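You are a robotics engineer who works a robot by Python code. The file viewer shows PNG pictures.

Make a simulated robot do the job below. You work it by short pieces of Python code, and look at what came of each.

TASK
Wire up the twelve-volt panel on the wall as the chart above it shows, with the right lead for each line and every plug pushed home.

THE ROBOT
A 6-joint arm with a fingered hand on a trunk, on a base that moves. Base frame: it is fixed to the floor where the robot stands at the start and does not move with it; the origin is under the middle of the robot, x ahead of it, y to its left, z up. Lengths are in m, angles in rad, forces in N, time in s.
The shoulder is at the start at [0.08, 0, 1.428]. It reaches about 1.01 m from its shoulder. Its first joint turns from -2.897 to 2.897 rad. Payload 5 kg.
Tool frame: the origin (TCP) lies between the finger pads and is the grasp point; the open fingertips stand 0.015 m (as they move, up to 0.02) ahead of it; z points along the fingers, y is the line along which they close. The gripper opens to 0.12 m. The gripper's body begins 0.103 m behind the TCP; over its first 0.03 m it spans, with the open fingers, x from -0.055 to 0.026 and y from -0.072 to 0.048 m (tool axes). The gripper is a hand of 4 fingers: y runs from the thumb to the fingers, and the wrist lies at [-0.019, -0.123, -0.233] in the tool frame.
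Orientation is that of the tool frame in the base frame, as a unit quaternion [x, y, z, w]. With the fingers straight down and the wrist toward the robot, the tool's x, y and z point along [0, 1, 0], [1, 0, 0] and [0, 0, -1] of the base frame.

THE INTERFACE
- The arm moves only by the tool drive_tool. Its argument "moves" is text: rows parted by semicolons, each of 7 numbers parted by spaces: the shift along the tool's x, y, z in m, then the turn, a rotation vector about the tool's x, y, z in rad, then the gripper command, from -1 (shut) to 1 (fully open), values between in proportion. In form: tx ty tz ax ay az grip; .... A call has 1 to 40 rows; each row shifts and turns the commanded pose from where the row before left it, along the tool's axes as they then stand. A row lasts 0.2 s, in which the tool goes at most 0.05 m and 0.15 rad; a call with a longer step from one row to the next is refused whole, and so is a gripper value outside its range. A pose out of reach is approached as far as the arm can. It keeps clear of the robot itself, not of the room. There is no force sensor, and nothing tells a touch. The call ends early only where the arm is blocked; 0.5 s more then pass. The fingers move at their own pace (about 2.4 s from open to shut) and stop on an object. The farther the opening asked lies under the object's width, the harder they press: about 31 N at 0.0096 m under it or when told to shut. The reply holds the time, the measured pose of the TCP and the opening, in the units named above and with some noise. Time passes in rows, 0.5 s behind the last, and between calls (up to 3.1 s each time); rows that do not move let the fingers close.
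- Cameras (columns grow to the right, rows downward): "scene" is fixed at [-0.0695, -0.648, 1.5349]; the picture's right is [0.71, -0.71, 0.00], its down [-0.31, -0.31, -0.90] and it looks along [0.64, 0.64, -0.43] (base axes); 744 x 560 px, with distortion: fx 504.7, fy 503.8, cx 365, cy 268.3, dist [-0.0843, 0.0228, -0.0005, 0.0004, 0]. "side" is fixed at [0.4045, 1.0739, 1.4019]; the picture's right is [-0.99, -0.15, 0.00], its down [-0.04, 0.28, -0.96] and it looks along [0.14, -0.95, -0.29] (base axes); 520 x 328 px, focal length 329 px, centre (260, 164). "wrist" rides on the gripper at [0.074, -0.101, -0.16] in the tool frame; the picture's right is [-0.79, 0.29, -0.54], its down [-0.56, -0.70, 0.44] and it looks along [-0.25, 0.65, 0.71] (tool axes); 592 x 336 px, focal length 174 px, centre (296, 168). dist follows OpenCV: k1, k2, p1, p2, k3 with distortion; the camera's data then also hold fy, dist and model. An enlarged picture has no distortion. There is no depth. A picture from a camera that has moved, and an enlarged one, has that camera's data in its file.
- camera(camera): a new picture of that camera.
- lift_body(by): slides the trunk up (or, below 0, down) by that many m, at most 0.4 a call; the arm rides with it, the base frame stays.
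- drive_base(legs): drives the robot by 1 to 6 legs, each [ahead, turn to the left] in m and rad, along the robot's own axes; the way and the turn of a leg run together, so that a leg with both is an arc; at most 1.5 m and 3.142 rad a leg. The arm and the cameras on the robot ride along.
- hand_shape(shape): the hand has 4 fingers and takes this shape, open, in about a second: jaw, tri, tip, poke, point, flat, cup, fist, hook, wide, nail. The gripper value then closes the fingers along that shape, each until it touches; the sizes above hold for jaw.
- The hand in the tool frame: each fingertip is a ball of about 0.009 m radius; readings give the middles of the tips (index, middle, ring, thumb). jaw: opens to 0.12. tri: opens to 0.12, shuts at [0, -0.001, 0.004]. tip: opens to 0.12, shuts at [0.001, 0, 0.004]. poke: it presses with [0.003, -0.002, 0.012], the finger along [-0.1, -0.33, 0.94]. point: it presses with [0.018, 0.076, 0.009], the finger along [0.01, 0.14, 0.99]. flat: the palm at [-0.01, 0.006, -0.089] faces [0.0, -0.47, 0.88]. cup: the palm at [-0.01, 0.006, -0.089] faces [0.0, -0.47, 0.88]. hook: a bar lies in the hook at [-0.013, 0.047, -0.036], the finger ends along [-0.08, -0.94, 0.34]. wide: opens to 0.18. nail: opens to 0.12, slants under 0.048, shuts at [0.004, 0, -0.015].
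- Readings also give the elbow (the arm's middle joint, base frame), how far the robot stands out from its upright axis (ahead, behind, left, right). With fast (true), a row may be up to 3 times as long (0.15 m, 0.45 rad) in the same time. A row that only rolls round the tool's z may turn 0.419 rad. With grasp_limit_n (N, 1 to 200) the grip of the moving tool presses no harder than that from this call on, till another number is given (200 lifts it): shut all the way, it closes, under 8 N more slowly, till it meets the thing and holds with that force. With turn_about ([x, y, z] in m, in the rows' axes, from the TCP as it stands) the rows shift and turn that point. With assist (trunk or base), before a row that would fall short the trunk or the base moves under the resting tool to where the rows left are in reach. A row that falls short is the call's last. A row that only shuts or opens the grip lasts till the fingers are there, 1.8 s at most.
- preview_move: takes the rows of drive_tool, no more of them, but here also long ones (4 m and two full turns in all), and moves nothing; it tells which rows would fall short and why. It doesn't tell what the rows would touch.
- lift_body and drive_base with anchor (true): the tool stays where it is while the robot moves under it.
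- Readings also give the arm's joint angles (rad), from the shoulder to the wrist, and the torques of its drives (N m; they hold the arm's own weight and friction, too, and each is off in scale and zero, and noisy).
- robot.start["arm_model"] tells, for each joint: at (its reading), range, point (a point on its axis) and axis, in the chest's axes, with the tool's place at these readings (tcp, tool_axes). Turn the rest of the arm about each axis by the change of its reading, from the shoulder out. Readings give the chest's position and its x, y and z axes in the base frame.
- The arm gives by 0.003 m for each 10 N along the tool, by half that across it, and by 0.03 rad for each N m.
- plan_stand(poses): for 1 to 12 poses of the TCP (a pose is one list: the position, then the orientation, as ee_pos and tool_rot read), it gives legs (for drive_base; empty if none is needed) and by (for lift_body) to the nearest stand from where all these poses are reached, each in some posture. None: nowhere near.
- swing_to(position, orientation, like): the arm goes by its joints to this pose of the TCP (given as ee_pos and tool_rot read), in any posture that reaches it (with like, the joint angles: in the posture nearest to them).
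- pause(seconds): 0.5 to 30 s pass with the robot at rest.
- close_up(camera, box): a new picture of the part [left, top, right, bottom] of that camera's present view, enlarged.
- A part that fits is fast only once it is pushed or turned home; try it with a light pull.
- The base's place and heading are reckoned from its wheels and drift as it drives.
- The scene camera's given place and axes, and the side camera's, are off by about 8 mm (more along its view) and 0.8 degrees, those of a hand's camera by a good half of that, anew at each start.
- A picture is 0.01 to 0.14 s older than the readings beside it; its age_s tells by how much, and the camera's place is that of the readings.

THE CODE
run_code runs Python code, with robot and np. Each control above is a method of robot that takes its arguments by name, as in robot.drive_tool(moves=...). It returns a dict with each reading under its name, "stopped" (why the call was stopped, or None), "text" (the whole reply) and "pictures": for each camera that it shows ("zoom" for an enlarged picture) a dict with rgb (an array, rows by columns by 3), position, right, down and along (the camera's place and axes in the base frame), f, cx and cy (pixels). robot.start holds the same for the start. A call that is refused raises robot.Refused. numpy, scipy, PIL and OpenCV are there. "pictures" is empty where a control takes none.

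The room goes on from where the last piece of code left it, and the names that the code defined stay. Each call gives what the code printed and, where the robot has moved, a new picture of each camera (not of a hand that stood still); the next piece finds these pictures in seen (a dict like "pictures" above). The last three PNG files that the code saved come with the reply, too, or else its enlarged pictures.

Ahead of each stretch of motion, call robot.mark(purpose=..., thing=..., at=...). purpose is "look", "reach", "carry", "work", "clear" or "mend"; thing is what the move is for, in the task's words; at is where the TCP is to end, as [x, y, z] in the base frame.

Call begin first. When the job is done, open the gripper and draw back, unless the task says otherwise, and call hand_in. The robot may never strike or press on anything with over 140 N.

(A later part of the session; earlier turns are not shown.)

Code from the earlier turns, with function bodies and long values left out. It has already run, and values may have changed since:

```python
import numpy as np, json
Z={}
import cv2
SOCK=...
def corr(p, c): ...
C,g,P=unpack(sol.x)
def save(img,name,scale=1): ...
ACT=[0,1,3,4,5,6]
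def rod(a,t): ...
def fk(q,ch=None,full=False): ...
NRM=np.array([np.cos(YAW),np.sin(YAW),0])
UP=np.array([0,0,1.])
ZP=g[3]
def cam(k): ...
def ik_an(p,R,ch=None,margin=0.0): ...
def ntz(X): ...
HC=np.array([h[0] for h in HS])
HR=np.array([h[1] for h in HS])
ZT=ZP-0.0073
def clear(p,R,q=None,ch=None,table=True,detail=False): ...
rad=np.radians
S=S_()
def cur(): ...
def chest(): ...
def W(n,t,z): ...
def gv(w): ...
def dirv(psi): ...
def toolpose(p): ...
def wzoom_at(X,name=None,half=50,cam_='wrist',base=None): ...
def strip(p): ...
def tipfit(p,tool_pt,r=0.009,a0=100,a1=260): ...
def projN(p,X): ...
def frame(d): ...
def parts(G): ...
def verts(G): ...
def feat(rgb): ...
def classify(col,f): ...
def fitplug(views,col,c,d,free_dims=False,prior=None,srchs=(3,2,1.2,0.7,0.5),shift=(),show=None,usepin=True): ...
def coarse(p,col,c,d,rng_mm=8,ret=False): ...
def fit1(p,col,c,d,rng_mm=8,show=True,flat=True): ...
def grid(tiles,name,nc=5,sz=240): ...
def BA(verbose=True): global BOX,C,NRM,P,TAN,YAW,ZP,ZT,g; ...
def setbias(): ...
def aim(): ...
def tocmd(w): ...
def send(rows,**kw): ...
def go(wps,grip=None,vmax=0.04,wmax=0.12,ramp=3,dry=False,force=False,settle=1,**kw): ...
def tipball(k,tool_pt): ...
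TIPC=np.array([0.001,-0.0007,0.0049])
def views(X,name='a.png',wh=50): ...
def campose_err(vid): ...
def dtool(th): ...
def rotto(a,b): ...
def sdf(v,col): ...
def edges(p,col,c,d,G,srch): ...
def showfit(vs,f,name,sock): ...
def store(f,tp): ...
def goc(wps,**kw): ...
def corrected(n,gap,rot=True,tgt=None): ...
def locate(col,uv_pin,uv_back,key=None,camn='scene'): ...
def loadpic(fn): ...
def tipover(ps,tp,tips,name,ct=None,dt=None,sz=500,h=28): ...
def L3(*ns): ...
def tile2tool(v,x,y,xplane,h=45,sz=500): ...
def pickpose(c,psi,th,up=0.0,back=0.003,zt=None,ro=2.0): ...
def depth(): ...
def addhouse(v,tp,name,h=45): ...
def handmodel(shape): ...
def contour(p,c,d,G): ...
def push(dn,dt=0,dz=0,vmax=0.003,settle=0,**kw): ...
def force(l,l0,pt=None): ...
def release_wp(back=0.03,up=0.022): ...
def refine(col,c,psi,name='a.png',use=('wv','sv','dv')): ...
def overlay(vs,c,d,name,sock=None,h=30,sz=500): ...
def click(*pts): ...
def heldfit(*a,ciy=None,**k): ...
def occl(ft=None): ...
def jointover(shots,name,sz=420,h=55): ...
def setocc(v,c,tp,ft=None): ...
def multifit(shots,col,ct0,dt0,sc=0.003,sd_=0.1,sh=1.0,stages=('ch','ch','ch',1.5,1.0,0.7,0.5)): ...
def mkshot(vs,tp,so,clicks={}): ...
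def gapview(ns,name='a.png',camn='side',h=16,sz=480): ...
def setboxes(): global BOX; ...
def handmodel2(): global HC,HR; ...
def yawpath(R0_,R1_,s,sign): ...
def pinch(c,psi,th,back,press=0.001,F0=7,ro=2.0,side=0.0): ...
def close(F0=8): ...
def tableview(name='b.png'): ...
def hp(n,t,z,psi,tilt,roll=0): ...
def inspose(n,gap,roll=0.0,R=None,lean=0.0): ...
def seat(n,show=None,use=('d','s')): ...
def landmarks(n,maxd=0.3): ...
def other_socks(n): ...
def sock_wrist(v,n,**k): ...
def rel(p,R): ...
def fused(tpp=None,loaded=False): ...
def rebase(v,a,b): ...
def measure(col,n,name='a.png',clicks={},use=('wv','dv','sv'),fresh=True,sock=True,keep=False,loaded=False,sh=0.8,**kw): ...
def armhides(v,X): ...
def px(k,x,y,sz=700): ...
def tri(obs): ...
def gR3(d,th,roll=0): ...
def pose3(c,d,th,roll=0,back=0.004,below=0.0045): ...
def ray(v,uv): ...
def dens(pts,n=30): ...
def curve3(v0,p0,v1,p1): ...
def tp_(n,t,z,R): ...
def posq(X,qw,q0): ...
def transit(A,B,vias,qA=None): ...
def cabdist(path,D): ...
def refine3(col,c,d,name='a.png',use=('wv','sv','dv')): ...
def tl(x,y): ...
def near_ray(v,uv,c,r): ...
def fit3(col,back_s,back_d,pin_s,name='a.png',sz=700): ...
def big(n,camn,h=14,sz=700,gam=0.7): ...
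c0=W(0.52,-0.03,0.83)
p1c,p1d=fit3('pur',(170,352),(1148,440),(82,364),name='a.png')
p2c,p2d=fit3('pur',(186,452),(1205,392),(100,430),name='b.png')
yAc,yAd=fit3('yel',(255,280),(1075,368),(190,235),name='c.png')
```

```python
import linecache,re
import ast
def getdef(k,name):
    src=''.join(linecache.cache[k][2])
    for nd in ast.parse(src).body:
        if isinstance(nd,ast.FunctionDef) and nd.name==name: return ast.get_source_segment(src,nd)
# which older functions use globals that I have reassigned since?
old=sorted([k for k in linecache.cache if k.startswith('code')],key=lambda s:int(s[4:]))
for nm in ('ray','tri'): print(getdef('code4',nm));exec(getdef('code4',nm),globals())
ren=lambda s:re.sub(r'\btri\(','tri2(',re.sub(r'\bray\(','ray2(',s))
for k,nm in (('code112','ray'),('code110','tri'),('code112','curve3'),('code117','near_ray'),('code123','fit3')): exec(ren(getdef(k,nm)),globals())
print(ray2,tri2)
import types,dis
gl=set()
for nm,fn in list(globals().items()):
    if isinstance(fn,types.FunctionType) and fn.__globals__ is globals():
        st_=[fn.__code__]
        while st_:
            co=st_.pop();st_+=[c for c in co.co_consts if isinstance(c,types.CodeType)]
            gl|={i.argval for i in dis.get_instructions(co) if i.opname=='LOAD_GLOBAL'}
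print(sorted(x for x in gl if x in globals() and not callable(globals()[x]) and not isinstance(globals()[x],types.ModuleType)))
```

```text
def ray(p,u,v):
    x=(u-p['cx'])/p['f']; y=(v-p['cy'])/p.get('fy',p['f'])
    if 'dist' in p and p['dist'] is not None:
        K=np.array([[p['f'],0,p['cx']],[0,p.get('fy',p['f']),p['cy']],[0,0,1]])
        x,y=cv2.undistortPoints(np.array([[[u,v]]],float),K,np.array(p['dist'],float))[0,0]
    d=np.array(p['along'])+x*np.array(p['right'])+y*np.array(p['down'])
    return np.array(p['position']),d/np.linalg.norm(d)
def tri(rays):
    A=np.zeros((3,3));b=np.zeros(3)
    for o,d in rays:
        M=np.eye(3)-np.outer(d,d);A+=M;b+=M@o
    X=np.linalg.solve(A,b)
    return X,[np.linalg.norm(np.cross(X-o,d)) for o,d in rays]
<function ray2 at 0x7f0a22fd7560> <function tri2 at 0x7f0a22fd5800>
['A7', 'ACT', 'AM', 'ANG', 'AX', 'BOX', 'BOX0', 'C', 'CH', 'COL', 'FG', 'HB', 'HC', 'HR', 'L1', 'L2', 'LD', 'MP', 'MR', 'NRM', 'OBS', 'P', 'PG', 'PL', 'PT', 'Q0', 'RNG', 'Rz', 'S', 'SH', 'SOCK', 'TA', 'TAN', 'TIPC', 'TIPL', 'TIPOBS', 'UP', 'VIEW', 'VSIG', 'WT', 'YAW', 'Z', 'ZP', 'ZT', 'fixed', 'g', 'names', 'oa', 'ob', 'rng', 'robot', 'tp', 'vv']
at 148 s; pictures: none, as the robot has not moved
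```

```python
p1c,p1psi,_=locate('pur',(314,410),(332,408));p1d=dirv(p1psi)
p2c,p2psi,_=locate('pur',(318,419),(334,423));p2d=dirv(p2psi)
yBc=W(0.503,0.012,ZP);yBd=dirv(rad(88))
def hand_open(w):
    H=HC.copy();d=(w-0.008)/2
    H[21,1]-=d*.5;H[22,1]-=d*.8;H[25,1]+=d*.5;H[26,1]+=d*.5;H[27,1]+=d*.9
    ti=np.array([0.004,0.0135+d,-0.0148]);tt=np.array([0.003,-0.0135-d,-0.0165])
    ex=np.array([ti,tt,(tt+H[22])/2,(H[27]+H[26])/2,(H[33]+H[34])/2,(H[31]+H[32])/2])
    return np.vstack([H,ex]),np.r_[HR,[.009,.009,.0105,.01,.01,.01]]
def plugpts(c,d): return np.array([c+s*d for s in np.linspace(-0.024,0.022,24)]),np.array([0.007 if abs(s)<=0.0125 else 0.004 if s<0 else 0.0028 for s in np.linspace(-0.024,0.022,24)])
def pdist(pose,pl,w=0.02):
    H,r=hand_open(w);X=pose[0]+H@pose[1].T;Q,rq=plugpts(*pl)
    D=np.linalg.norm(X[:,None]-Q[None],axis=2)-r[:,None]-rq[None];i=np.unravel_index(D.argmin(),D.shape)[0]
    return round(float(D.min())*1000,1),int(i)
def tdist(pose,w=0.02):
    H,r=hand_open(w);X=pose[0]+H@pose[1].T;D=X[:,2]-r-ZT;return round(float(D.min())*1000,1),int(D.argmin())
for th in (10,20,27):
  for ro in (0,6,12):
    ps=pose3(p1c,p1d,rad(th),rad(ro),back=0.002,below=0.0062)
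    print(th,ro,'p2',pdist(ps,(p2c,p2d)),'yA',pdist(ps,(yAc,yAd)),'yB',pdist(ps,(yBc,yBd)),'table',tdist(ps))
print('yA pick')
for th in (10,27):
  for ro in (0,12,-12):
    ps=pose3(yAc,yAd,rad(th),rad(ro),back=0.004,below=0.007)
    print(th,ro,'p2',pdist(ps,(p2c,p2d)),'p1',pdist(ps,(p1c,p1d)),'yB',pdist(ps,(yBc,yBd)),'table',tdist(ps))
print(S.r['fingertips'])
```

```text
pur ntz [0.4585 0.0238 0.8265] heading 143.5 [118]
pur ntz [ 0.4406 -0.0095  0.8265] heading 117.1 [121]
10 0 p2 (-5.1, 37) yA (-4.5, 39) yB (9.8, 39) table (3.6, 35)
10 6 p2 (-1.4, 37) yA (-7.1, 39) yB (7.6, 39) table (1.5, 35)
10 12 p2 (2.2, 37) yA (-9.2, 39) yB (5.0, 33) table (-0.7, 35)
20 0 p2 (-5.4, 37) yA (-9.7, 40) yB (2.6, 40) table (3.6, 35)
20 6 p2 (-1.7, 37) yA (-10.4, 39) yB (1.5, 40) table (1.6, 35)
20 12 p2 (1.9, 37) yA (-11.8, 39) yB (0.2, 40) table (-0.6, 35)
27 0 p2 (-5.6, 37) yA (-10.4, 39) yB (-2.8, 40) table (3.7, 35)
27 6 p2 (-2.0, 37) yA (-11.4, 39) yB (-3.8, 40) table (1.6, 35)
27 12 p2 (1.6, 37) yA (-11.3, 39) yB (-4.8, 40) table (-0.5, 35)
yA pick
10 0 p2 (17.8, 22) p1 (9.7, 36) yB (10.9, 35) table (19.0, 35)
10 12 p2 (28.2, 22) p1 (13.8, 36) yB (8.4, 35) table (14.7, 35)
10 -12 p2 (7.9, 22) p1 (5.4, 36) yB (13.2, 35) table (16.3, 36)
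27 0 p2 (16.0, 22) p1 (9.4, 36) yB (11.1, 35) table (19.1, 35)
27 12 p2 (26.3, 22) p1 (13.5, 36) yB (8.5, 35) table (14.9, 35)
27 -12 p2 (6.3, 22) p1 (5.1, 36) yB (13.0, 36) table (15.5, 22)
[[0.0071, 0.0103, -0.0133], [-0.0107, -0.0034, -0.0692], [-0.0328, -0.0052, -0.0784], [0.004, -0.0157, -0.016]]
at 148 s; pictures: 812_zoom.png, 814_zoom.png
```

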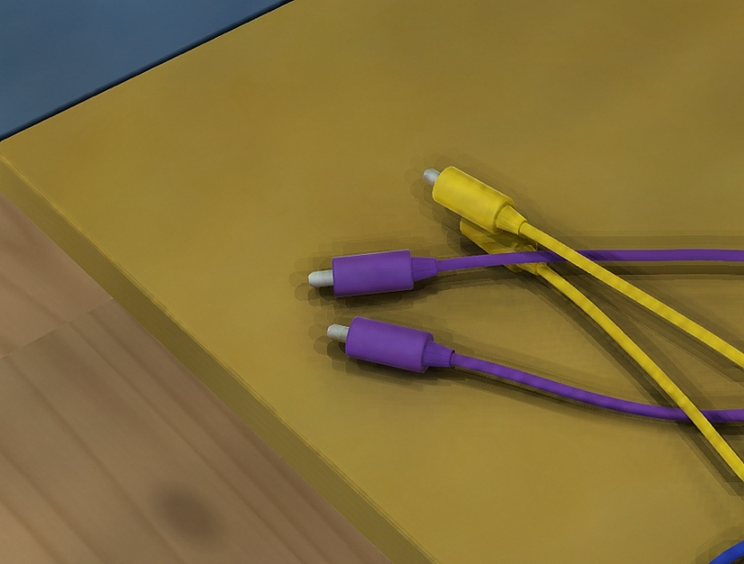

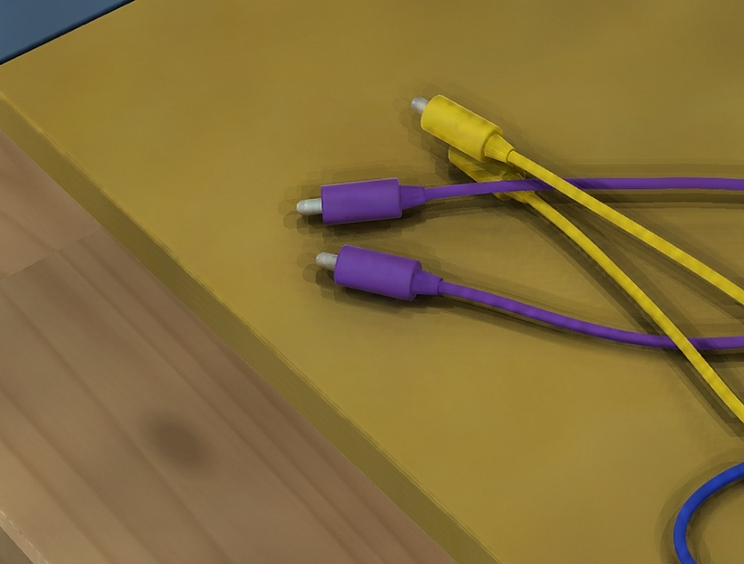

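```python
vs=[cam('sv'),cam('dv')]
def c3(ps,pd,lab):
    r=curve3(vs[0],[px('sv',*p) for p in ps],vs[1],[px('dv',x-700,y) for x,y in pd])
    print(lab,[(ntz(X).round(3).tolist(),round(e*1000,1)) for X,e in r]);return [X for X,e in r]
P1=c3([(200,346),(270,336),(340,333),(420,333),(500,338),(580,352),(650,373),(698,392)],[(1130,425),(1095,385),(1060,355),(1010,312),(960,277),(920,252),(907,230),(907,200),(920,170)],'p1')
P2=c3([(215,463),(280,490),(350,517),(430,533),(500,531),(570,519),(640,497),(698,465)],[(1195,378),(1160,330),(1125,285),(1095,245),(1060,200),(1020,167),(985,150),(950,152)],'p2')
YA=c3([(282,300),(330,335),(400,395),(470,458),(540,510),(600,570),(650,610),(690,665)],[(1075,352),(1073,300),(1068,250),(1063,200),(1068,160),(1090,135),(1120,125)],'yA')
YB=c3([(298,355),(350,415),(400,482),(440,540),(490,610),(540,670)],[(1085,350),(1100,305),(1120,260),(1145,215),(1160,175),(1160,145),(1145,128)],'yB')
```

```text
p1 [([0.477, 0.008, 0.83], np.float64(0.2)), ([0.498, -0.009, 0.832], np.float64(0.0)), ([0.519, -0.025, 0.832], np.float64(0.3)), ([0.542, -0.045, 0.832], np.float64(0.4)), ([0.566, -0.064, 0.829], np.float64(0.2)), ([0.589, -0.085, 0.825], np.float64(0.3)), ([0.605, -0.107, 0.822], np.float64(0.1)), ([0.611, -0.126, 0.824], np.float64(0.0))]
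p2 [([0.453, -0.032, 0.828], np.float64(0.2)), ([0.466, -0.053, 0.825], np.float64(0.2)), ([0.48, -0.076, 0.823], np.float64(0.0)), ([0.498, -0.099, 0.822], np.float64(0.1)), ([0.515, -0.117, 0.825], np.float64(0.4)), ([0.534, -0.134, 0.829], np.float64(0.2)), ([0.557, -0.147, 0.832], np.float64(0.2)), ([0.581, -0.152, 0.833], np.float64(0.2))]
yA [([0.505, -0.008, 0.841], np.float64(0.1)), ([0.509, -0.031, 0.841], np.float64(0.1)), ([0.516, -0.063, 0.836], np.float64(0.1)), ([0.522, -0.094, 0.831], np.float64(0.0)), ([0.511, -0.142, 0.853], np.float64(0.0)), ([0.534, -0.149, 0.822], np.float64(0.1)), ([0.536, -0.172, 0.824], np.float64(0.0)), ([0.535, -0.192, 0.82], np.float64(0.0))]
yB [([0.501, -0.023, 0.834], np.float64(2.5)), ([0.505, -0.047, 0.825], np.float64(0.0)), ([0.506, -0.074, 0.818], np.float64(0.0)), ([0.486, -0.117, 0.84], np.float64(0.0)), ([0.496, -0.133, 0.821], np.float64(0.0)), ([0.487, -0.167, 0.831], np.float64(0.0))]
at 148 s; pictures: none, as the robot has not moved
```

```python
S.th=rad(25)
pk,Rk=pose3(yAc,yAd,rad(15),0,back=0.003,below=0.0072)
pre=(pk+0.02*UP,Rk)
rw=release_wp(back=0.025,up=0.03)
OD=dens([P['cout']-0.04*NRM,W(0.6,0.25,1.09),W(0.56,0.28,1.02),W(0.54,0.32,0.96),W(0.58,0.38,0.96),P['charge']-0.04*NRM])
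RD=dens([P['feed']-0.04*NRM,W(0.58,0.175,0.93),W(0.52,0.23,0.875),W(0.56,0.29,0.92),P['load']-0.04*NRM])
wps=rw+transit(rw[-1],pre,[(0.56,0.405,1.05,0.12),(0.455,0.30,1.04,0.4),(0.455,0.13,0.98,0.75),(0.492,0.025,0.90,0.97)])+[pre]
path=goc(wps,dry=True,vmax=0.045,wmax=0.13);print(cabdist(path,OD),cabdist(path,RD))
```

```text
rows 20 max joint step 0.25 limit margin 0.15 clearance 0.012 (row,sphere,box (0, 25, 12)) q_end [ 0.34 -0.13  0.    1.98  0.46 -1.33 -0.33]
[0.024, 0.039, 0.039, 0.049, 0.059, 0.063, 0.056, 0.05, 0.051, 0.056, 0.059, 0.072, 0.097, 0.128, 0.16, 0.194, 0.223, 0.248, 0.263, 0.269] [0.02, 0.032, 0.048, 0.069, 0.088, 0.099, 0.107, 0.115, 0.122, 0.128, 0.131, 0.132, 0.116, 0.107, 0.108, 0.115, 0.127, 0.142, 0.152, 0.156]
at 148 s; pictures: none, as the robot has not moved
```

```python
robot.mark(purpose='clear',thing='orange lead, plug in the battery charge socket',at=[float(x) for x in rw[-1][0]])
send([f'0 0 0 0 0 0 {gv(0.022):.4f}'])
robot.mark(purpose='reach',thing='yellow lead, the plug lying on top of the purple lead',at=[float(x) for x in pk])
goc(wps,vmax=0.045,wmax=0.13)
S.used.add('charge');setboxes();print([seat(n) for n in ('charge','cout','load')])
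gapview(['charge','cout','load'],name='b.png')
yc2,yd2=refine3('yel',yAc,yAd)
```

```text
rows 20 max joint step 0.25 limit margin 0.15 clearance 0.012 (row,sphere,box (0, 25, 12)) q_end [ 0.34 -0.13  0.    1.98  0.46 -1.33 -0.33]
t=153.8 ntz [0.4997 0.0158 0.8507] open 0.0232 err mm [-0.7  0.7 -1.7] rot [2. 1. 3.] tips [0.0031, 0.0208, -0.0146] [0.003, -0.0208, -0.0164]
[(np.float64(0.47), array([ 1.   ,  0.028, -0.008]), [101, 88]), (np.float64(0.64), array([ 0.999, -0.034,  0.034]), [98, 92]), (np.float64(0.14), array([1.   , 0.001, 0.026]), [100, 94])]
moved [-0.2  0.   0. ] heading 94.4 pitch -1.6 n [61, 64, 47] wrist offs [-0.2  0.5]
at 154 s; pictures: scene, wrist, side, b.png, a.png
```

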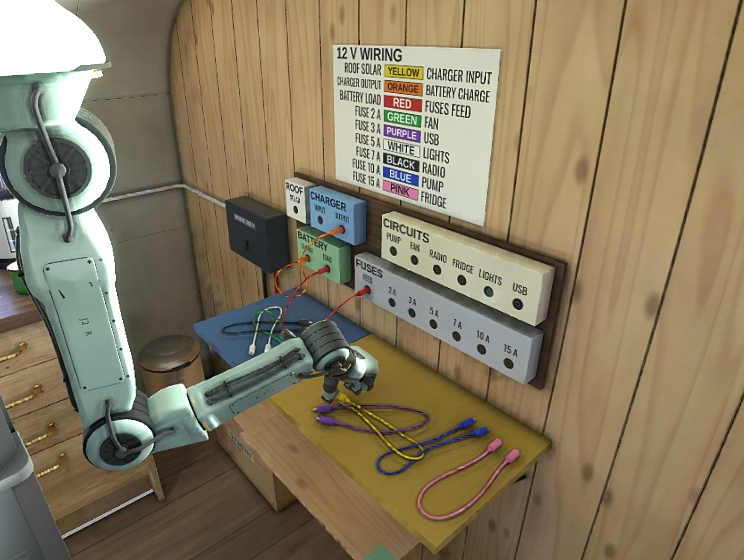

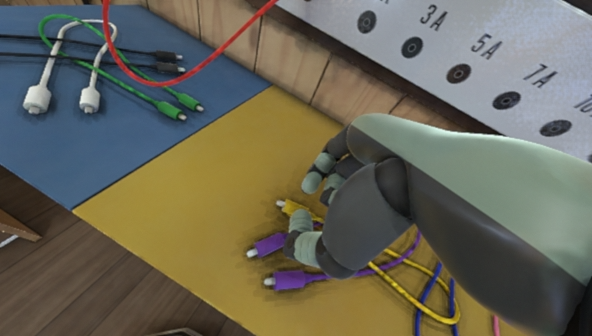

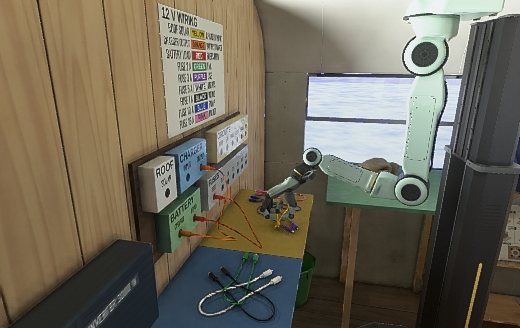

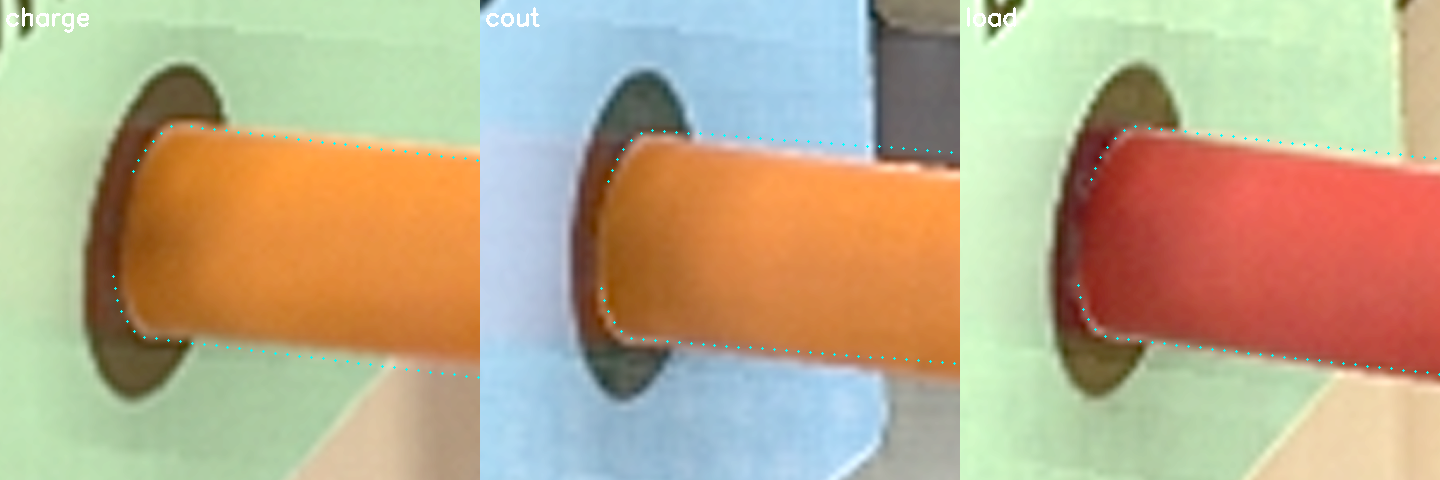

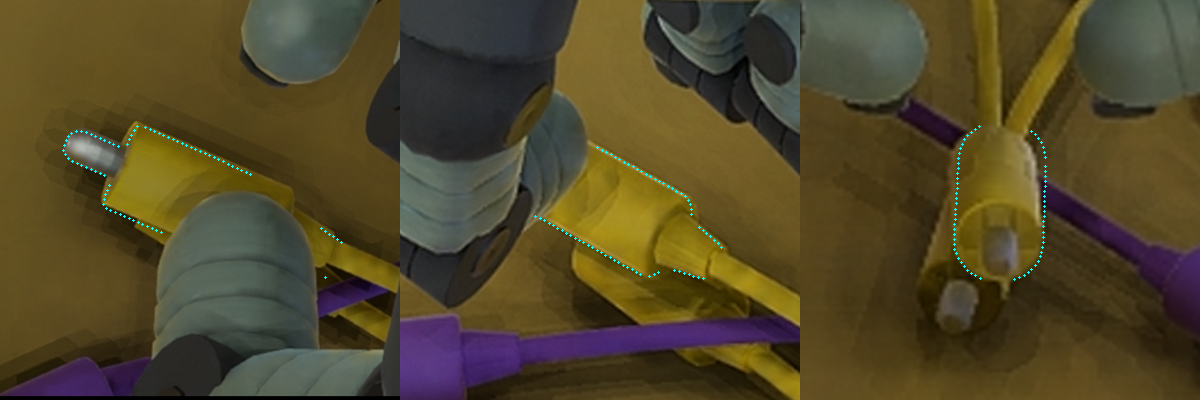

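```python
pk,Rk=pose3(yc2,yd2,rad(15),0,back=0.003,below=0.0065)
S.L0=S.log[-1]
goc([(pk+0.0004*UP,Rk)],vmax=0.012,ramp=2,settle=0)
S.th=rad(15);S.dt=dtool(S.th);S.ct=Rk.T@(yc2-pk)
close(10)
if S.r['opening']>0.004:
    def at(n,t,z,R): return (W(n,t,z)-R@S.ct,R)
    R2=rod(UP,rad(4))@Rk
    wps=[at(0.505,0.005,0.848,Rk),at(0.52,-0.035,0.848,Rk),at(0.531,-0.068,0.842,R2),at(0.534,-0.077,0.833,R2)]
    robot.mark(purpose='carry',thing='yellow lead, lay its end off the purple lead',at=[float(x) for x in wps[-1][0]])
    goc(wps,vmax=0.02,ramp=2,settle=0)
    t=tableview()
```

```text
rows 3 max joint step 0.03 limit margin 0.60 clearance 0.025 (row,sphere,box (2, 27, 6)) q_end [ 0.32 -0.15  0.    1.94  0.44 -1.26 -0.34]
t=154.7 ntz [0.4982 0.0152 0.8311] open 0.0232 err mm [-1.9  0.3 -1.1] rot [ 7. -1.  4.] tips [0.0031, 0.0208, -0.0146] [0.003, -0.0208, -0.0164]
t=156.0 ntz [0.4982 0.0153 0.8313] open 0.0071 tips [0.0046, 0.0104, -0.0144] [0.0035, -0.0158, -0.0175]
force [-0.  -0.2 -0. ] tips over plug axis mm [19.9, 22.6]
rows 7 max joint step 0.07 limit margin 0.62 clearance 0.016 (row,sphere,box (6, 27, 6)) q_end [ 0.55  0.04  0.    1.72  0.57 -1.37 -0.62]
t=157.9 ntz [ 0.534  -0.0794  0.8234] open 0.0058 err mm [-0.8  0.3 -0.2] rot [-1. -0. -0.] tips [0.0046, 0.0104, -0.0144] [0.0035, -0.0158, -0.0175]
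at 158 s; pictures: scene, wrist, side, b.png
```

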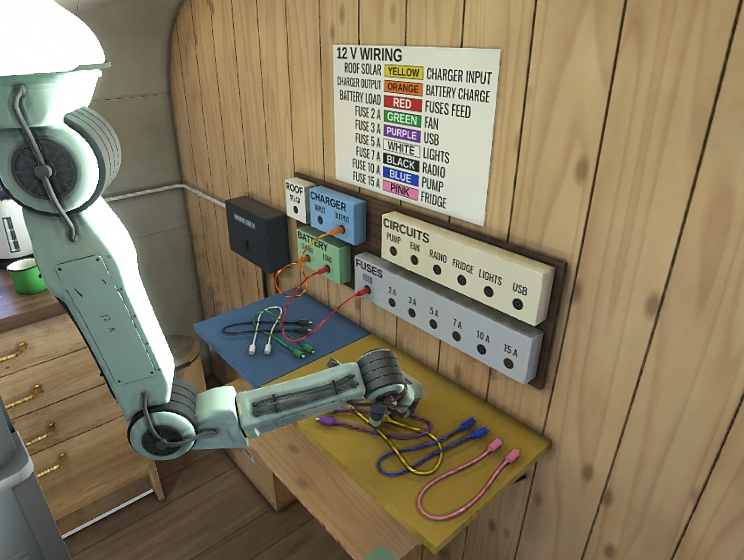

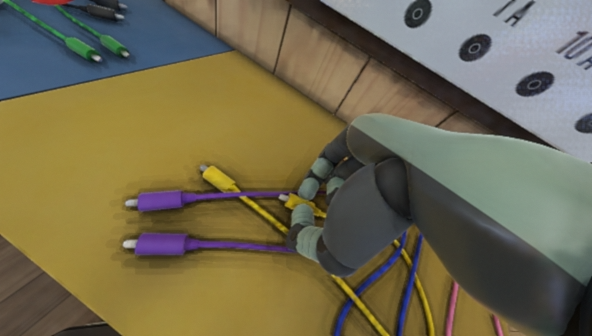

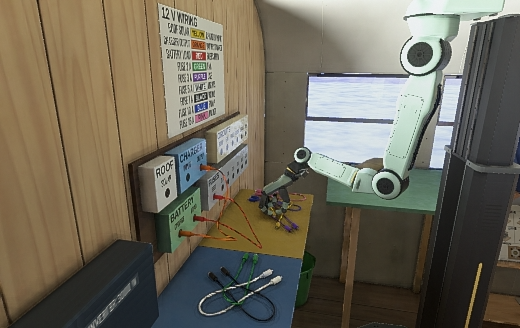

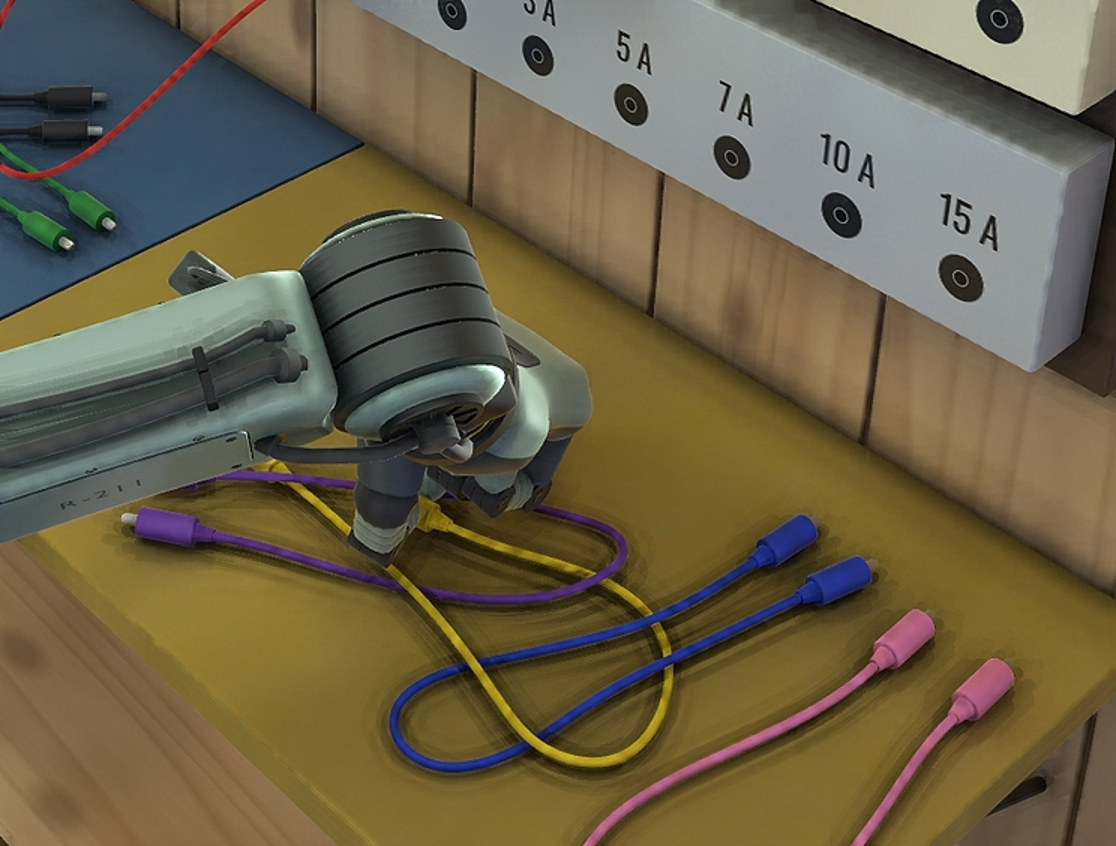

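```python
p1c=W(0.4578,0.0232,0.8275);p1d=np.cos(rad(5))*dirv(rad(138))-np.sin(rad(5))*UP
p1c,p1d=refine3('pur',p1c,p1d,use=('wv','dv'),name='c.png');print(ntz(p1c))
pk,Rk=pose3(p1c,p1d,rad(28),rad(9),back=0.004,below=0.0062)
pre=(pk+0.02*UP,Rk)
p,R=S.cmd
wps=[(p+0.02*UP,R),(W(0.495,-0.025,0.872)-yawpath(R,Rk,0.55,1)@TIPC,yawpath(R,Rk,0.55,1)),pre]
goc(wps,dry=True,vmax=0.03)
robot.mark(purpose='clear',thing='yellow lead',at=[float(x) for x in wps[0][0]])
send([f'0 0 0 0 0 0 {gv(0.02):.4f}'])
robot.mark(purpose='reach',thing='purple lead, first plug',at=[float(x) for x in pk])
goc(wps,vmax=0.03)
p1c,p1d=refine3('pur',p1c,p1d);print(ntz(p1c))
```

```text
moved [ 1.6 -1.1  0.9] heading 137.1 pitch -8.6 n [17, 59] wrist offs [0.2 0.4]
[0.4594 0.0221 0.8284]
rows 9 max joint step 0.09 limit margin 0.19 clearance 0.025 (row,sphere,box (0, 27, 6)) q_end [ 0.35  0.08  0.    1.73  0.6  -1.82 -0.86]
rows 9 max joint step 0.09 limit margin 0.19 clearance 0.025 (row,sphere,box (0, 27, 6)) q_end [ 0.35  0.08  0.    1.73  0.6  -1.82 -0.86]
t=161.3 ntz [0.458  0.0208 0.8368] open 0.0217 err mm [-1.6  0.5 -2.5] rot [-1.  3. -1.] tips [0.0042, 0.0187, -0.0157] [0.0033, -0.0207, -0.017]
moved [-0.3  0.8  0.5] heading 136.9 pitch -7.5 n [25, 17, 35] wrist offs [1.3 1.1]
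[0.4591 0.0229 0.8288]
at 161 s; pictures: scene, wrist, side, c.png, a.png
```

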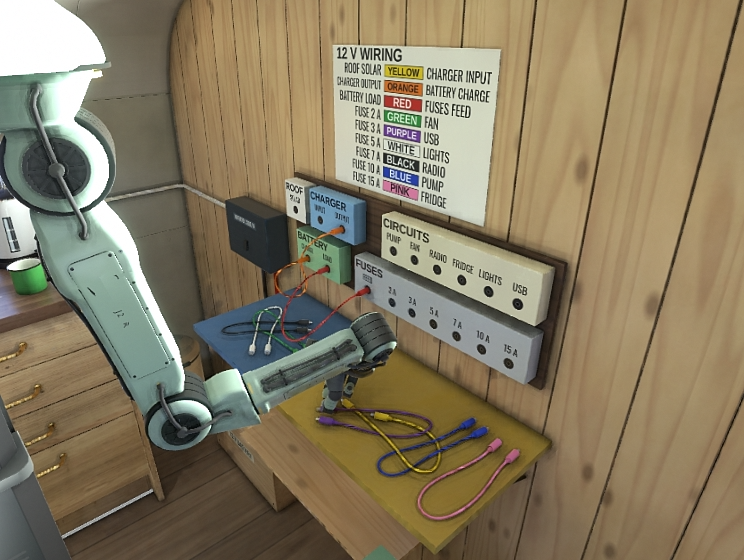

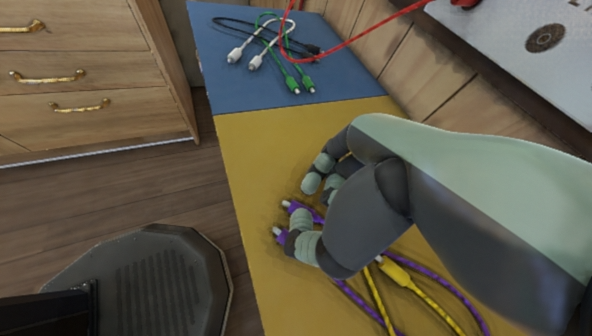

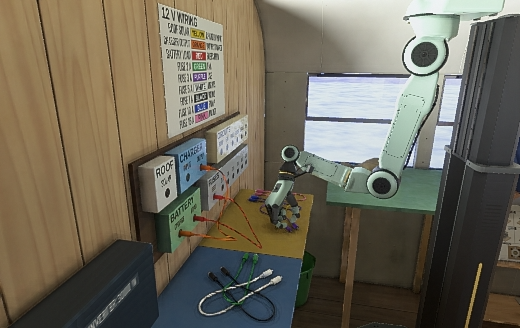

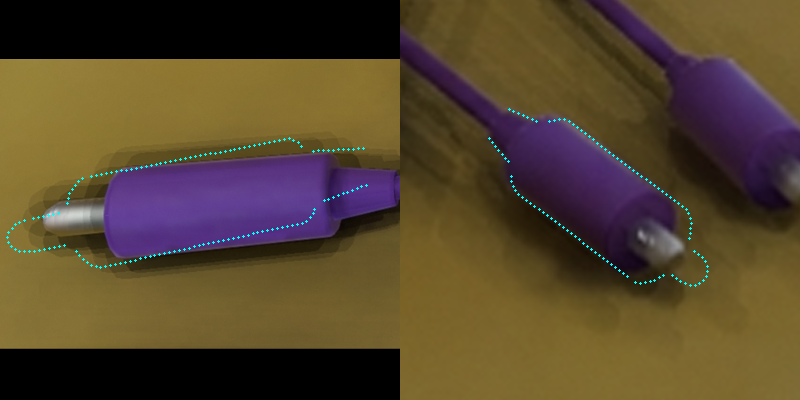

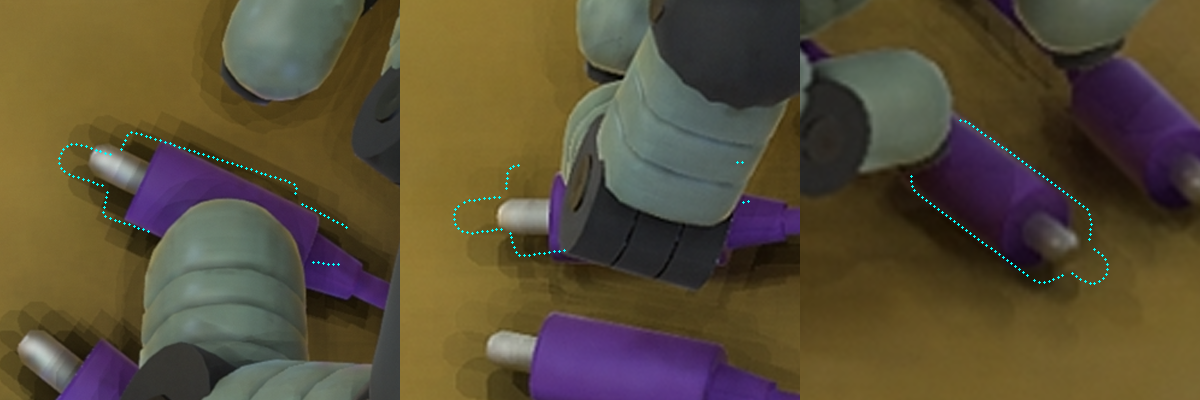

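```python
def refine4(col,c,d,name='a.png',use=('wv','sv','dv'),starts=((0,0,0),(-6,0,0),(6,0,0),(0,4,0),(0,-4,0),(-4,0,8),(-4,0,-8)),flat=False,fresh=True):
    if fresh: wzoom_at(c,'wv');wzoom_at(c,'dv',half=43,cam_='side');wzoom_at(c,'sv',half=62,cam_='scene')
    tp=toolpose(Z['wv']);vs=[setocc(cam(k),c,tp) for k in use];best=None;lat=np.cross(UP,d);lat/=np.linalg.norm(lat)
    def run(c0,d0,show=None):
        pr=lambda c2,d2:[*((d2-d0)/0.15),*((c2-c0)/0.005)]+([(c2[2]-ZP)/0.0003,d2[2]/0.02] if flat else [])
        return fitplug(vs,col,c0,d0,prior=pr,srchs=(2,1.5,1,0.6,0.5),shift=(0,) if use[0]=='wv' else (),show=show)
    for a,l,h in starts:
        try: f=run(c+a*1e-3*d+l*1e-3*lat,rod(UP,rad(h))@d)
        except Exception as e: continue
        if best is None or sum(f['n'])>sum(best['n']): best=f
    f=run(best['c'],best['d'],name)
    print('at',ntz(f['c']),'moved',(ntz(f['c']-c)*1000).round(1),'heading',np.degrees(np.arctan2(f['d'][1],f['d'][0])).round(1),'pitch',np.degrees(np.arcsin(f['d'][2])).round(1),'n',f['n'],'wrist offs',f['offs'][0].round(1))
    return f['c'],f['d']
p1c,p1d=refine4('pur',p1c,p1d,starts=((-6,0,-6),(-6,2,-6),(-5,0,0)))
p2c,p2d=refine4('pur',p2c,p2d,name='b.png',flat=True)
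for th in (26,):
  for ro in (6,9,12):
    ps=pose3(p1c,p1d,rad(th),rad(ro),back=0.004,below=0.0062)
    print(th,ro,'p2',pdist(ps,(p2c,p2d)),'yB',pdist(ps,(yBc,yBd)),'table',tdist(ps))
```

```text
at [0.4625 0.0166 0.8273] moved [ 3.4 -6.3 -1.5] heading 130.9 pitch -2.0 n [64, 49, 49] wrist offs [-0.5 -1.5]
at [ 0.4398 -0.0096  0.8266] moved [-0.8 -0.2  0.1] heading 119.6 pitch 0.3 n [42, 123, 47] wrist offs [-0.5 -1.5]
26 6 p2 (-1.9, 37) yB (-1.2, 33) table (2.5, 35)
26 9 p2 (-0.1, 37) yB (-2.7, 33) table (1.4, 35)
26 12 p2 (1.7, 37) yB (-4.0, 33) table (0.4, 35)
at 161 s; pictures: a.png, b.png
```

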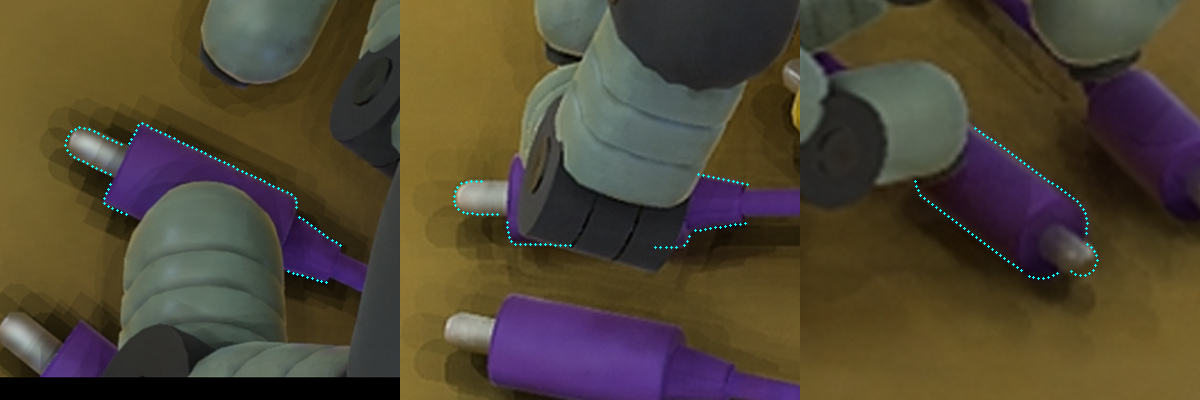

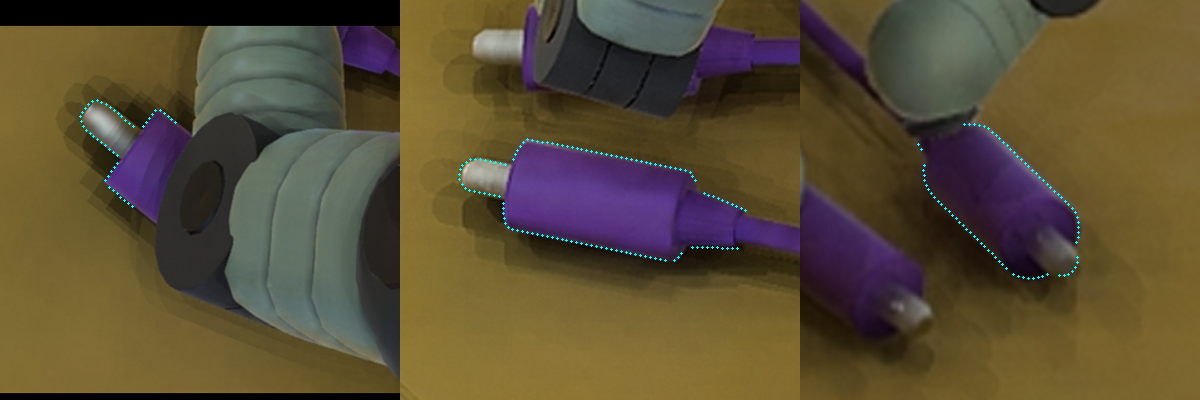

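```python
yBc,yBd=refine4('yel',yBc,yBd,name='b.png',use=('sv','dv'),flat=True)
for th in (22,26):
  for ro in (8,11):
   for bk in (0.002,0.004):
    ps=pose3(p1c,p1d,rad(th),rad(ro),back=bk,below=0.0062)
    print(th,ro,bk,'p2',pdist(ps,(p2c,p2d)),'yB',pdist(ps,(yBc,yBd)),'table',tdist(ps))
def insopts(n,ths=(18,22,26),ros=(-25,-15,0,15,30,45,60),al=0.002):
    sv=(S.th,S.dt,S.ct)
    for th in ths:
        S.th=rad(th);S.dt=dtool(S.th);S.ct=TIPC+np.array([0,0,0.0095])+(al-0.0095*np.sin(S.th))*S.dt;s=''
        for ro in ros:
            T=inspose(n,-0.0097,roll=rad(ro));sol=[q for q in ik_an(*T,chest(),0.05) if q[5]<0]
            s+=f' | {ro}: '+('-' if not sol else '%.0f(%d,%d)'%(lambda c:(c[0]*1000,*c[1]))(clear(*T,sol[0],chest(),detail=True)))
        print(n,th,s)
    S.th,S.dt,S.ct=sv
insopts('f3')
```

```text
at [0.5052 0.0091 0.8264] moved [ 2.2 -2.9 -0.1] heading 91.0 pitch -0.0 n [66, 9] wrist offs [-0.  0.]
22 8 0.002 p2 (-0.6, 37) yB (-1.6, 33) table (1.7, 35)
22 8 0.004 p2 (-0.5, 37) yB (-1.3, 33) table (1.8, 35)
22 11 0.002 p2 (1.1, 37) yB (-3.3, 33) table (0.6, 35)
22 11 0.004 p2 (1.3, 37) yB (-2.9, 33) table (0.7, 35)
26 8 0.002 p2 (-0.9, 37) yB (-3.3, 33) table (1.7, 35)
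26 8 0.004 p2 (-0.7, 37) yB (-2.8, 33) table (1.8, 35)
26 11 0.002 p2 (0.9, 37) yB (-4.9, 33) table (0.7, 35)
26 11 0.004 p2 (1.1, 37) yB (-4.3, 33) table (0.7, 35)
f3 18  | -25: 3(3,3) | -15: 8(27,0) | 0: -14(3,1) | 15: -15(3,1) | 30: -8(3,1) | 45: -14(3,1) | 60: -15(3,1)
f3 22  | -25: 4(3,3) | -15: 8(27,0) | 0: -9(3,1) | 15: -9(3,1) | 30: -5(3,1) | 45: -9(3,1) | 60: -9(3,1)
f3 26  | -25: 9(27,0) | -15: 9(27,0) | 0: 3(3,1) | 15: 3(3,1) | 30: 5(3,1) | 45: 3(3,1) | 60: 3(3,1)
at 161 s; pictures: b.png
```

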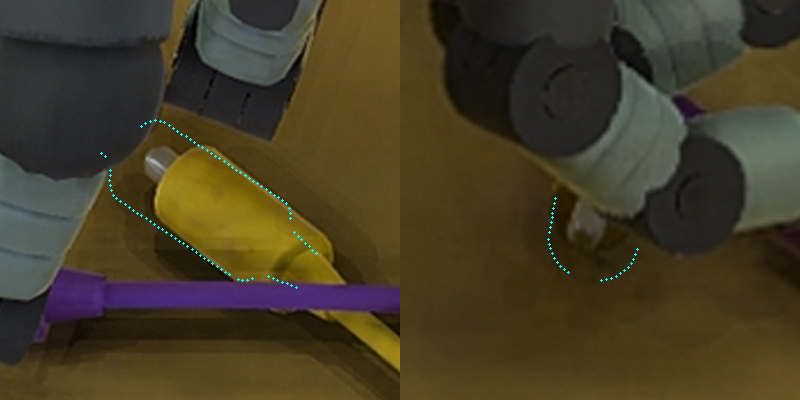

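```python
yBc,yBd=refine4('yel',yBc-0.011*yBd,yBd,name='b.png',use=('sv','dv'),flat=True,starts=((0,0,0),))
pk,Rk=pose3(p1c,p1d,rad(26),rad(9),back=0.0035,below=0.0058)
print('p2',pdist((pk,Rk),(p2c,p2d)),'yB',pdist((pk,Rk),(yBc,yBd)),'table',tdist((pk,Rk)))
S.L0=S.log[-1];S.th=rad(26);S.dt=dtool(S.th);S.ct=Rk.T@(p1c-pk)
goc([(pk+0.012*UP+0.0008*NRM,Rk),(pk+0.0008*NRM,Rk)],vmax=0.012,ramp=2,settle=0,force=True)
F=force(S.log[-1],S.L0)[0];print(F)
tz=[float((cur()[0]+cur()[1]@np.array(S.r['fingertips'][i]))[2]-ZP)*1000 for i in (0,3)];print(tz)
if np.mean(tz)<8.3 and np.linalg.norm(F)<8:
    close(9);f=measure('pur',None)
```

```text
at [ 0.5052 -0.0011  0.8265] moved [-0.9  0.8  0.1] heading 85.0 pitch 0.4 n [80, 11] wrist offs [-0.  0.]
p2 (-0.5, 37) yB (-2.1, 40) table (1.0, 35)
rows 4 max joint step 0.05 limit margin 0.19 clearance 0.005 (row,sphere,box (3, 27, 6)) q_end [ 0.39  0.09  0.    1.63  0.63 -1.77 -0.81]
t=162.5 ntz [0.4618 0.0168 0.8197] open 0.0217 err mm [-0.8  1.4  2.1] rot [-0. -4.  6.] tips [0.0042, 0.0187, -0.0157] [0.0033, -0.0207, -0.017]
[-0.9 -1.2 -5.5]
[6.176110078230157, 13.053830746767915]
at 163 s; pictures: scene, wrist, side, b.png
```

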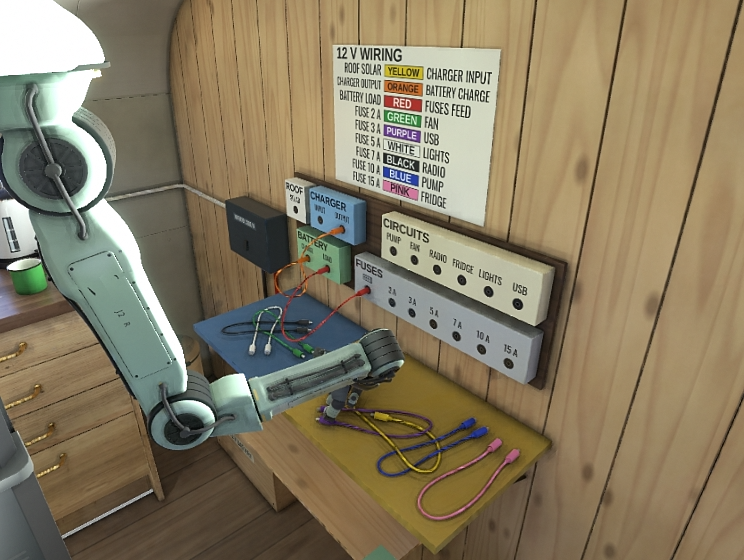

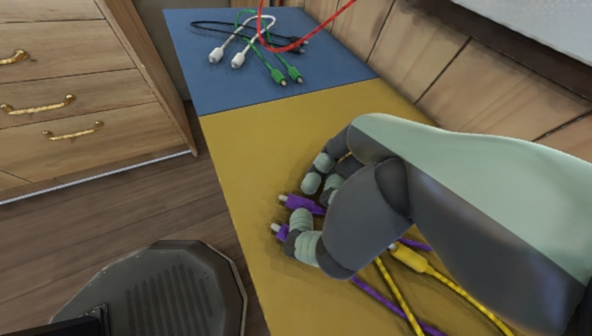

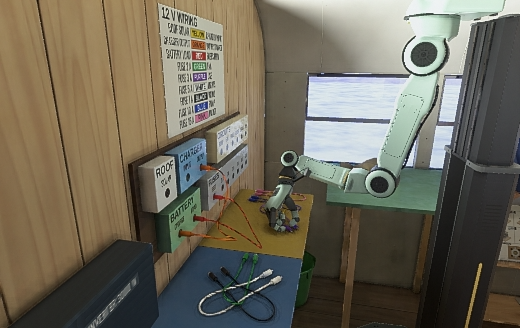

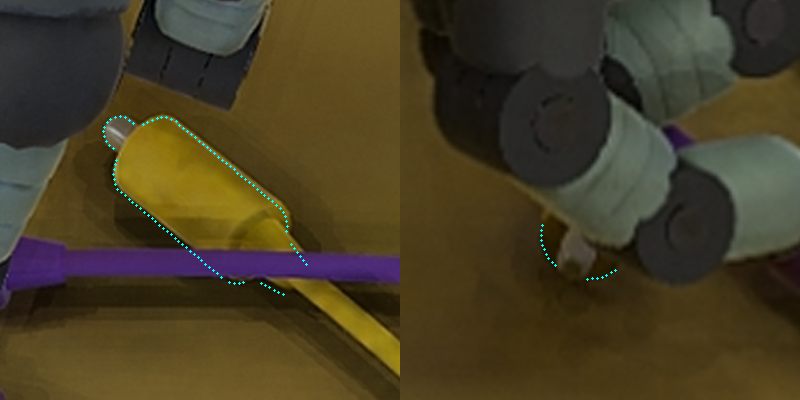

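```python
views(p1c)
l,l0=S.log[-1],S.L0
q=np.array(l['joint angles']);pp,RR,pts,axs=fk(q,np.array(l['chest position']),True)
dt=(np.array(l['joint torques'])-np.array(l0['joint torques']))[ACT];print(dt)
H,r=hand_open(0.0217);w=1/np.array([0.6,0.7,0.5,0.15,0.12,0.06])
for i in (22,37,35,36,27,33,34,39,40,31,32):
    X=pp+RR@H[i];J=np.cross(axs,X-pts);F=np.linalg.lstsq(J*w[:,None],dt*w,rcond=None)[0];print(i,ntz(F).round(1),np.linalg.norm((J@F-dt)*w).round(2),'z',round((X[2]-r[i]-ZT)*1000,1))
```

```text
[ 0.34 -1.77 -2.   -1.13  0.   -0.06]
22 [-1.7 -1.6 -5.1] 3.94 z 20.9
37 [-1.4 -1.5 -5.3] 3.48 z 15.7
35 [-0.6 -1.1 -5.6] 1.45 z 3.6
36 [-1.2 -1.4 -5.4] 3.01 z 10.9
27 [-0.5 -1.  -5.6] 0.92 z 6.5
33 [-0.2 -1.2 -5.7] 1.43 z 11.4
34 [-0.6 -1.7 -5.9] 1.15 z 16.4
39 [-0.4 -1.5 -5.9] 1.03 z 13.9
40 [-0.  -1.7 -6.1] 1.95 z 13.8
31 [ 0.2 -1.3 -5.9] 2.56 z 10.3
32 [-0.3 -2.1 -6.1] 1.48 z 17.4
at 163 s; pictures: a.png
```

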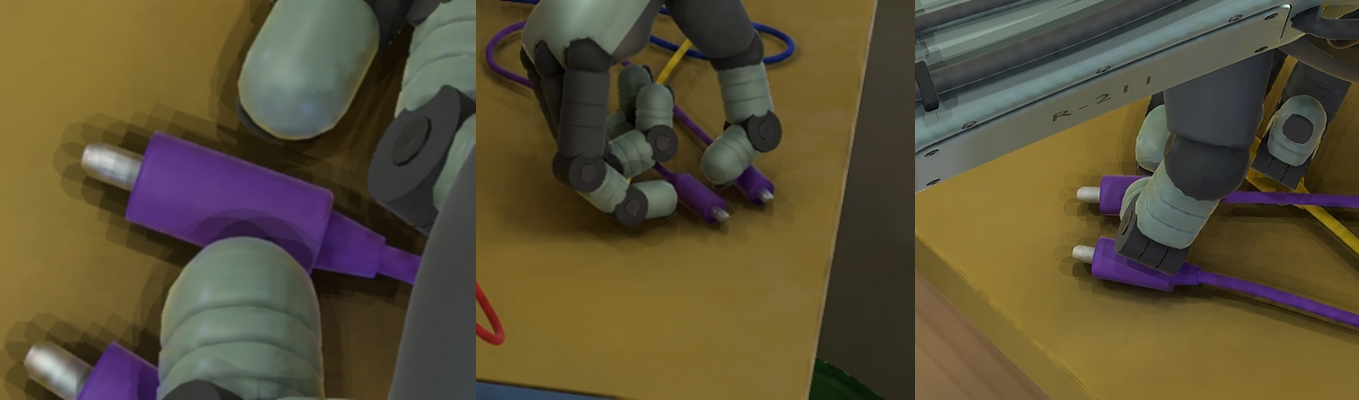

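```python
pk,Rk=pose3(p1c,p1d,rad(19.5),rad(7.5),back=0.0025,below=0.005)
print('p2',pdist((pk,Rk),(p2c,p2d)),'yB',pdist((pk,Rk),(yBc,yBd)),'table',tdist((pk,Rk)))
S.th=rad(19.5);S.dt=dtool(S.th);S.ct=Rk.T@(p1c-pk)
goc([(pk+0.0008*NRM,Rk)],vmax=0.01,wmax=0.07,ramp=1,settle=0,force=True)
F=force(S.log[-1],S.L0)[0];print(F)
tz=[float((cur()[0]+cur()[1]@np.array(S.r['fingertips'][i]))[2]-ZP)*1000 for i in (0,3)];print(tz)
if np.mean(tz)<8.6 and np.linalg.norm(F)<8:
    close(9);f=measure('pur',None)
```

```text
p2 (-2.0, 37) yB (2.2, 33) table (0.7, 35)
rows 2 max joint step 0.04 limit margin 0.28 clearance 0.005 (row,sphere,box (0, 27, 6)) q_end [ 0.37  0.05  0.    1.71  0.59 -1.7  -0.86]
t=163.9 ntz [0.4645 0.0147 0.8181] open 0.0213 err mm [ 1.2 -0.2  1.6] rot [ 2.  4. -1.] tips [0.0042, 0.0187, -0.0157] [0.0029, -0.0204, -0.0174]
[-0.1  1.  -8.1]
[5.214422435461996, 11.58129490051829]
at 164 s; pictures: scene, wrist, side
```

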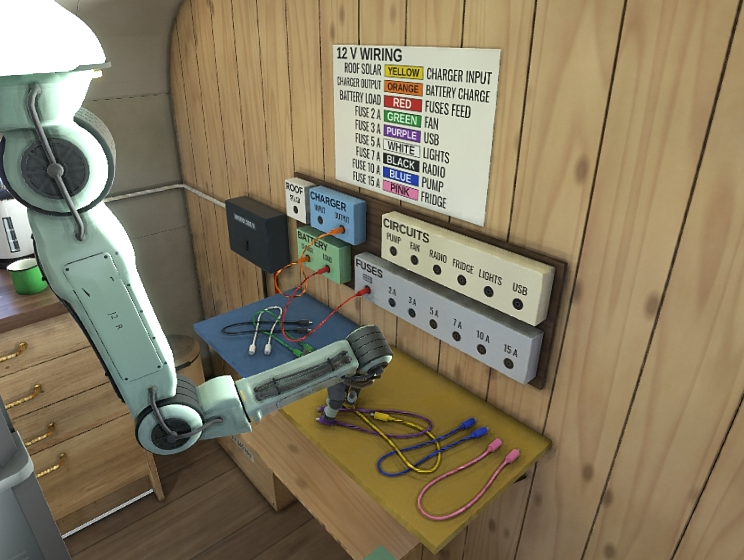

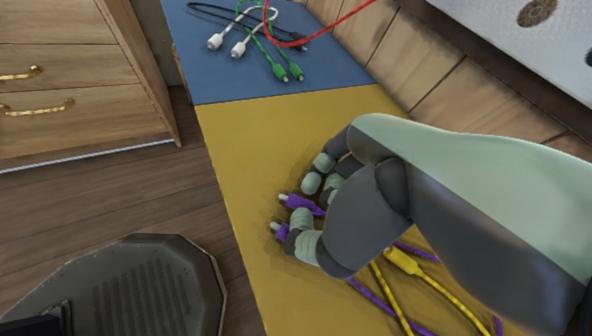

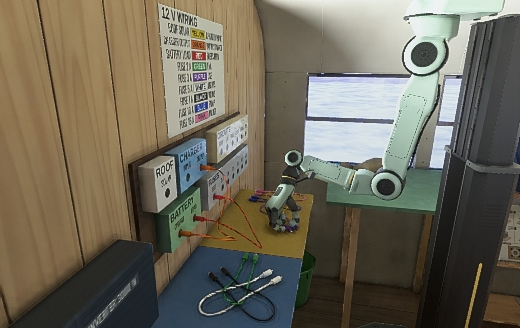

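```python
close(11);f=measure('pur',None)
```

```text
t=165.3 ntz [0.4628 0.0162 0.8172] open 0.007 tips [0.0049, 0.0113, -0.0141] [0.0025, -0.0161, -0.0171]
force [-1.   0.1 -3.6] tips over plug axis mm [4.0, 9.7]
others []
dir [-0.707  0.707  0.01 ] hand err [1.3 0.2 0.6] n [67, 58, 43] sd tip [0.1  0.11 0.12] tip-sock mm None
plug centre from tips mm: along 3.3 side -0.2 below 7.7 tips apart 27.7 tilt 17.2
at 166 s; pictures: scene, wrist, side, a.png
```

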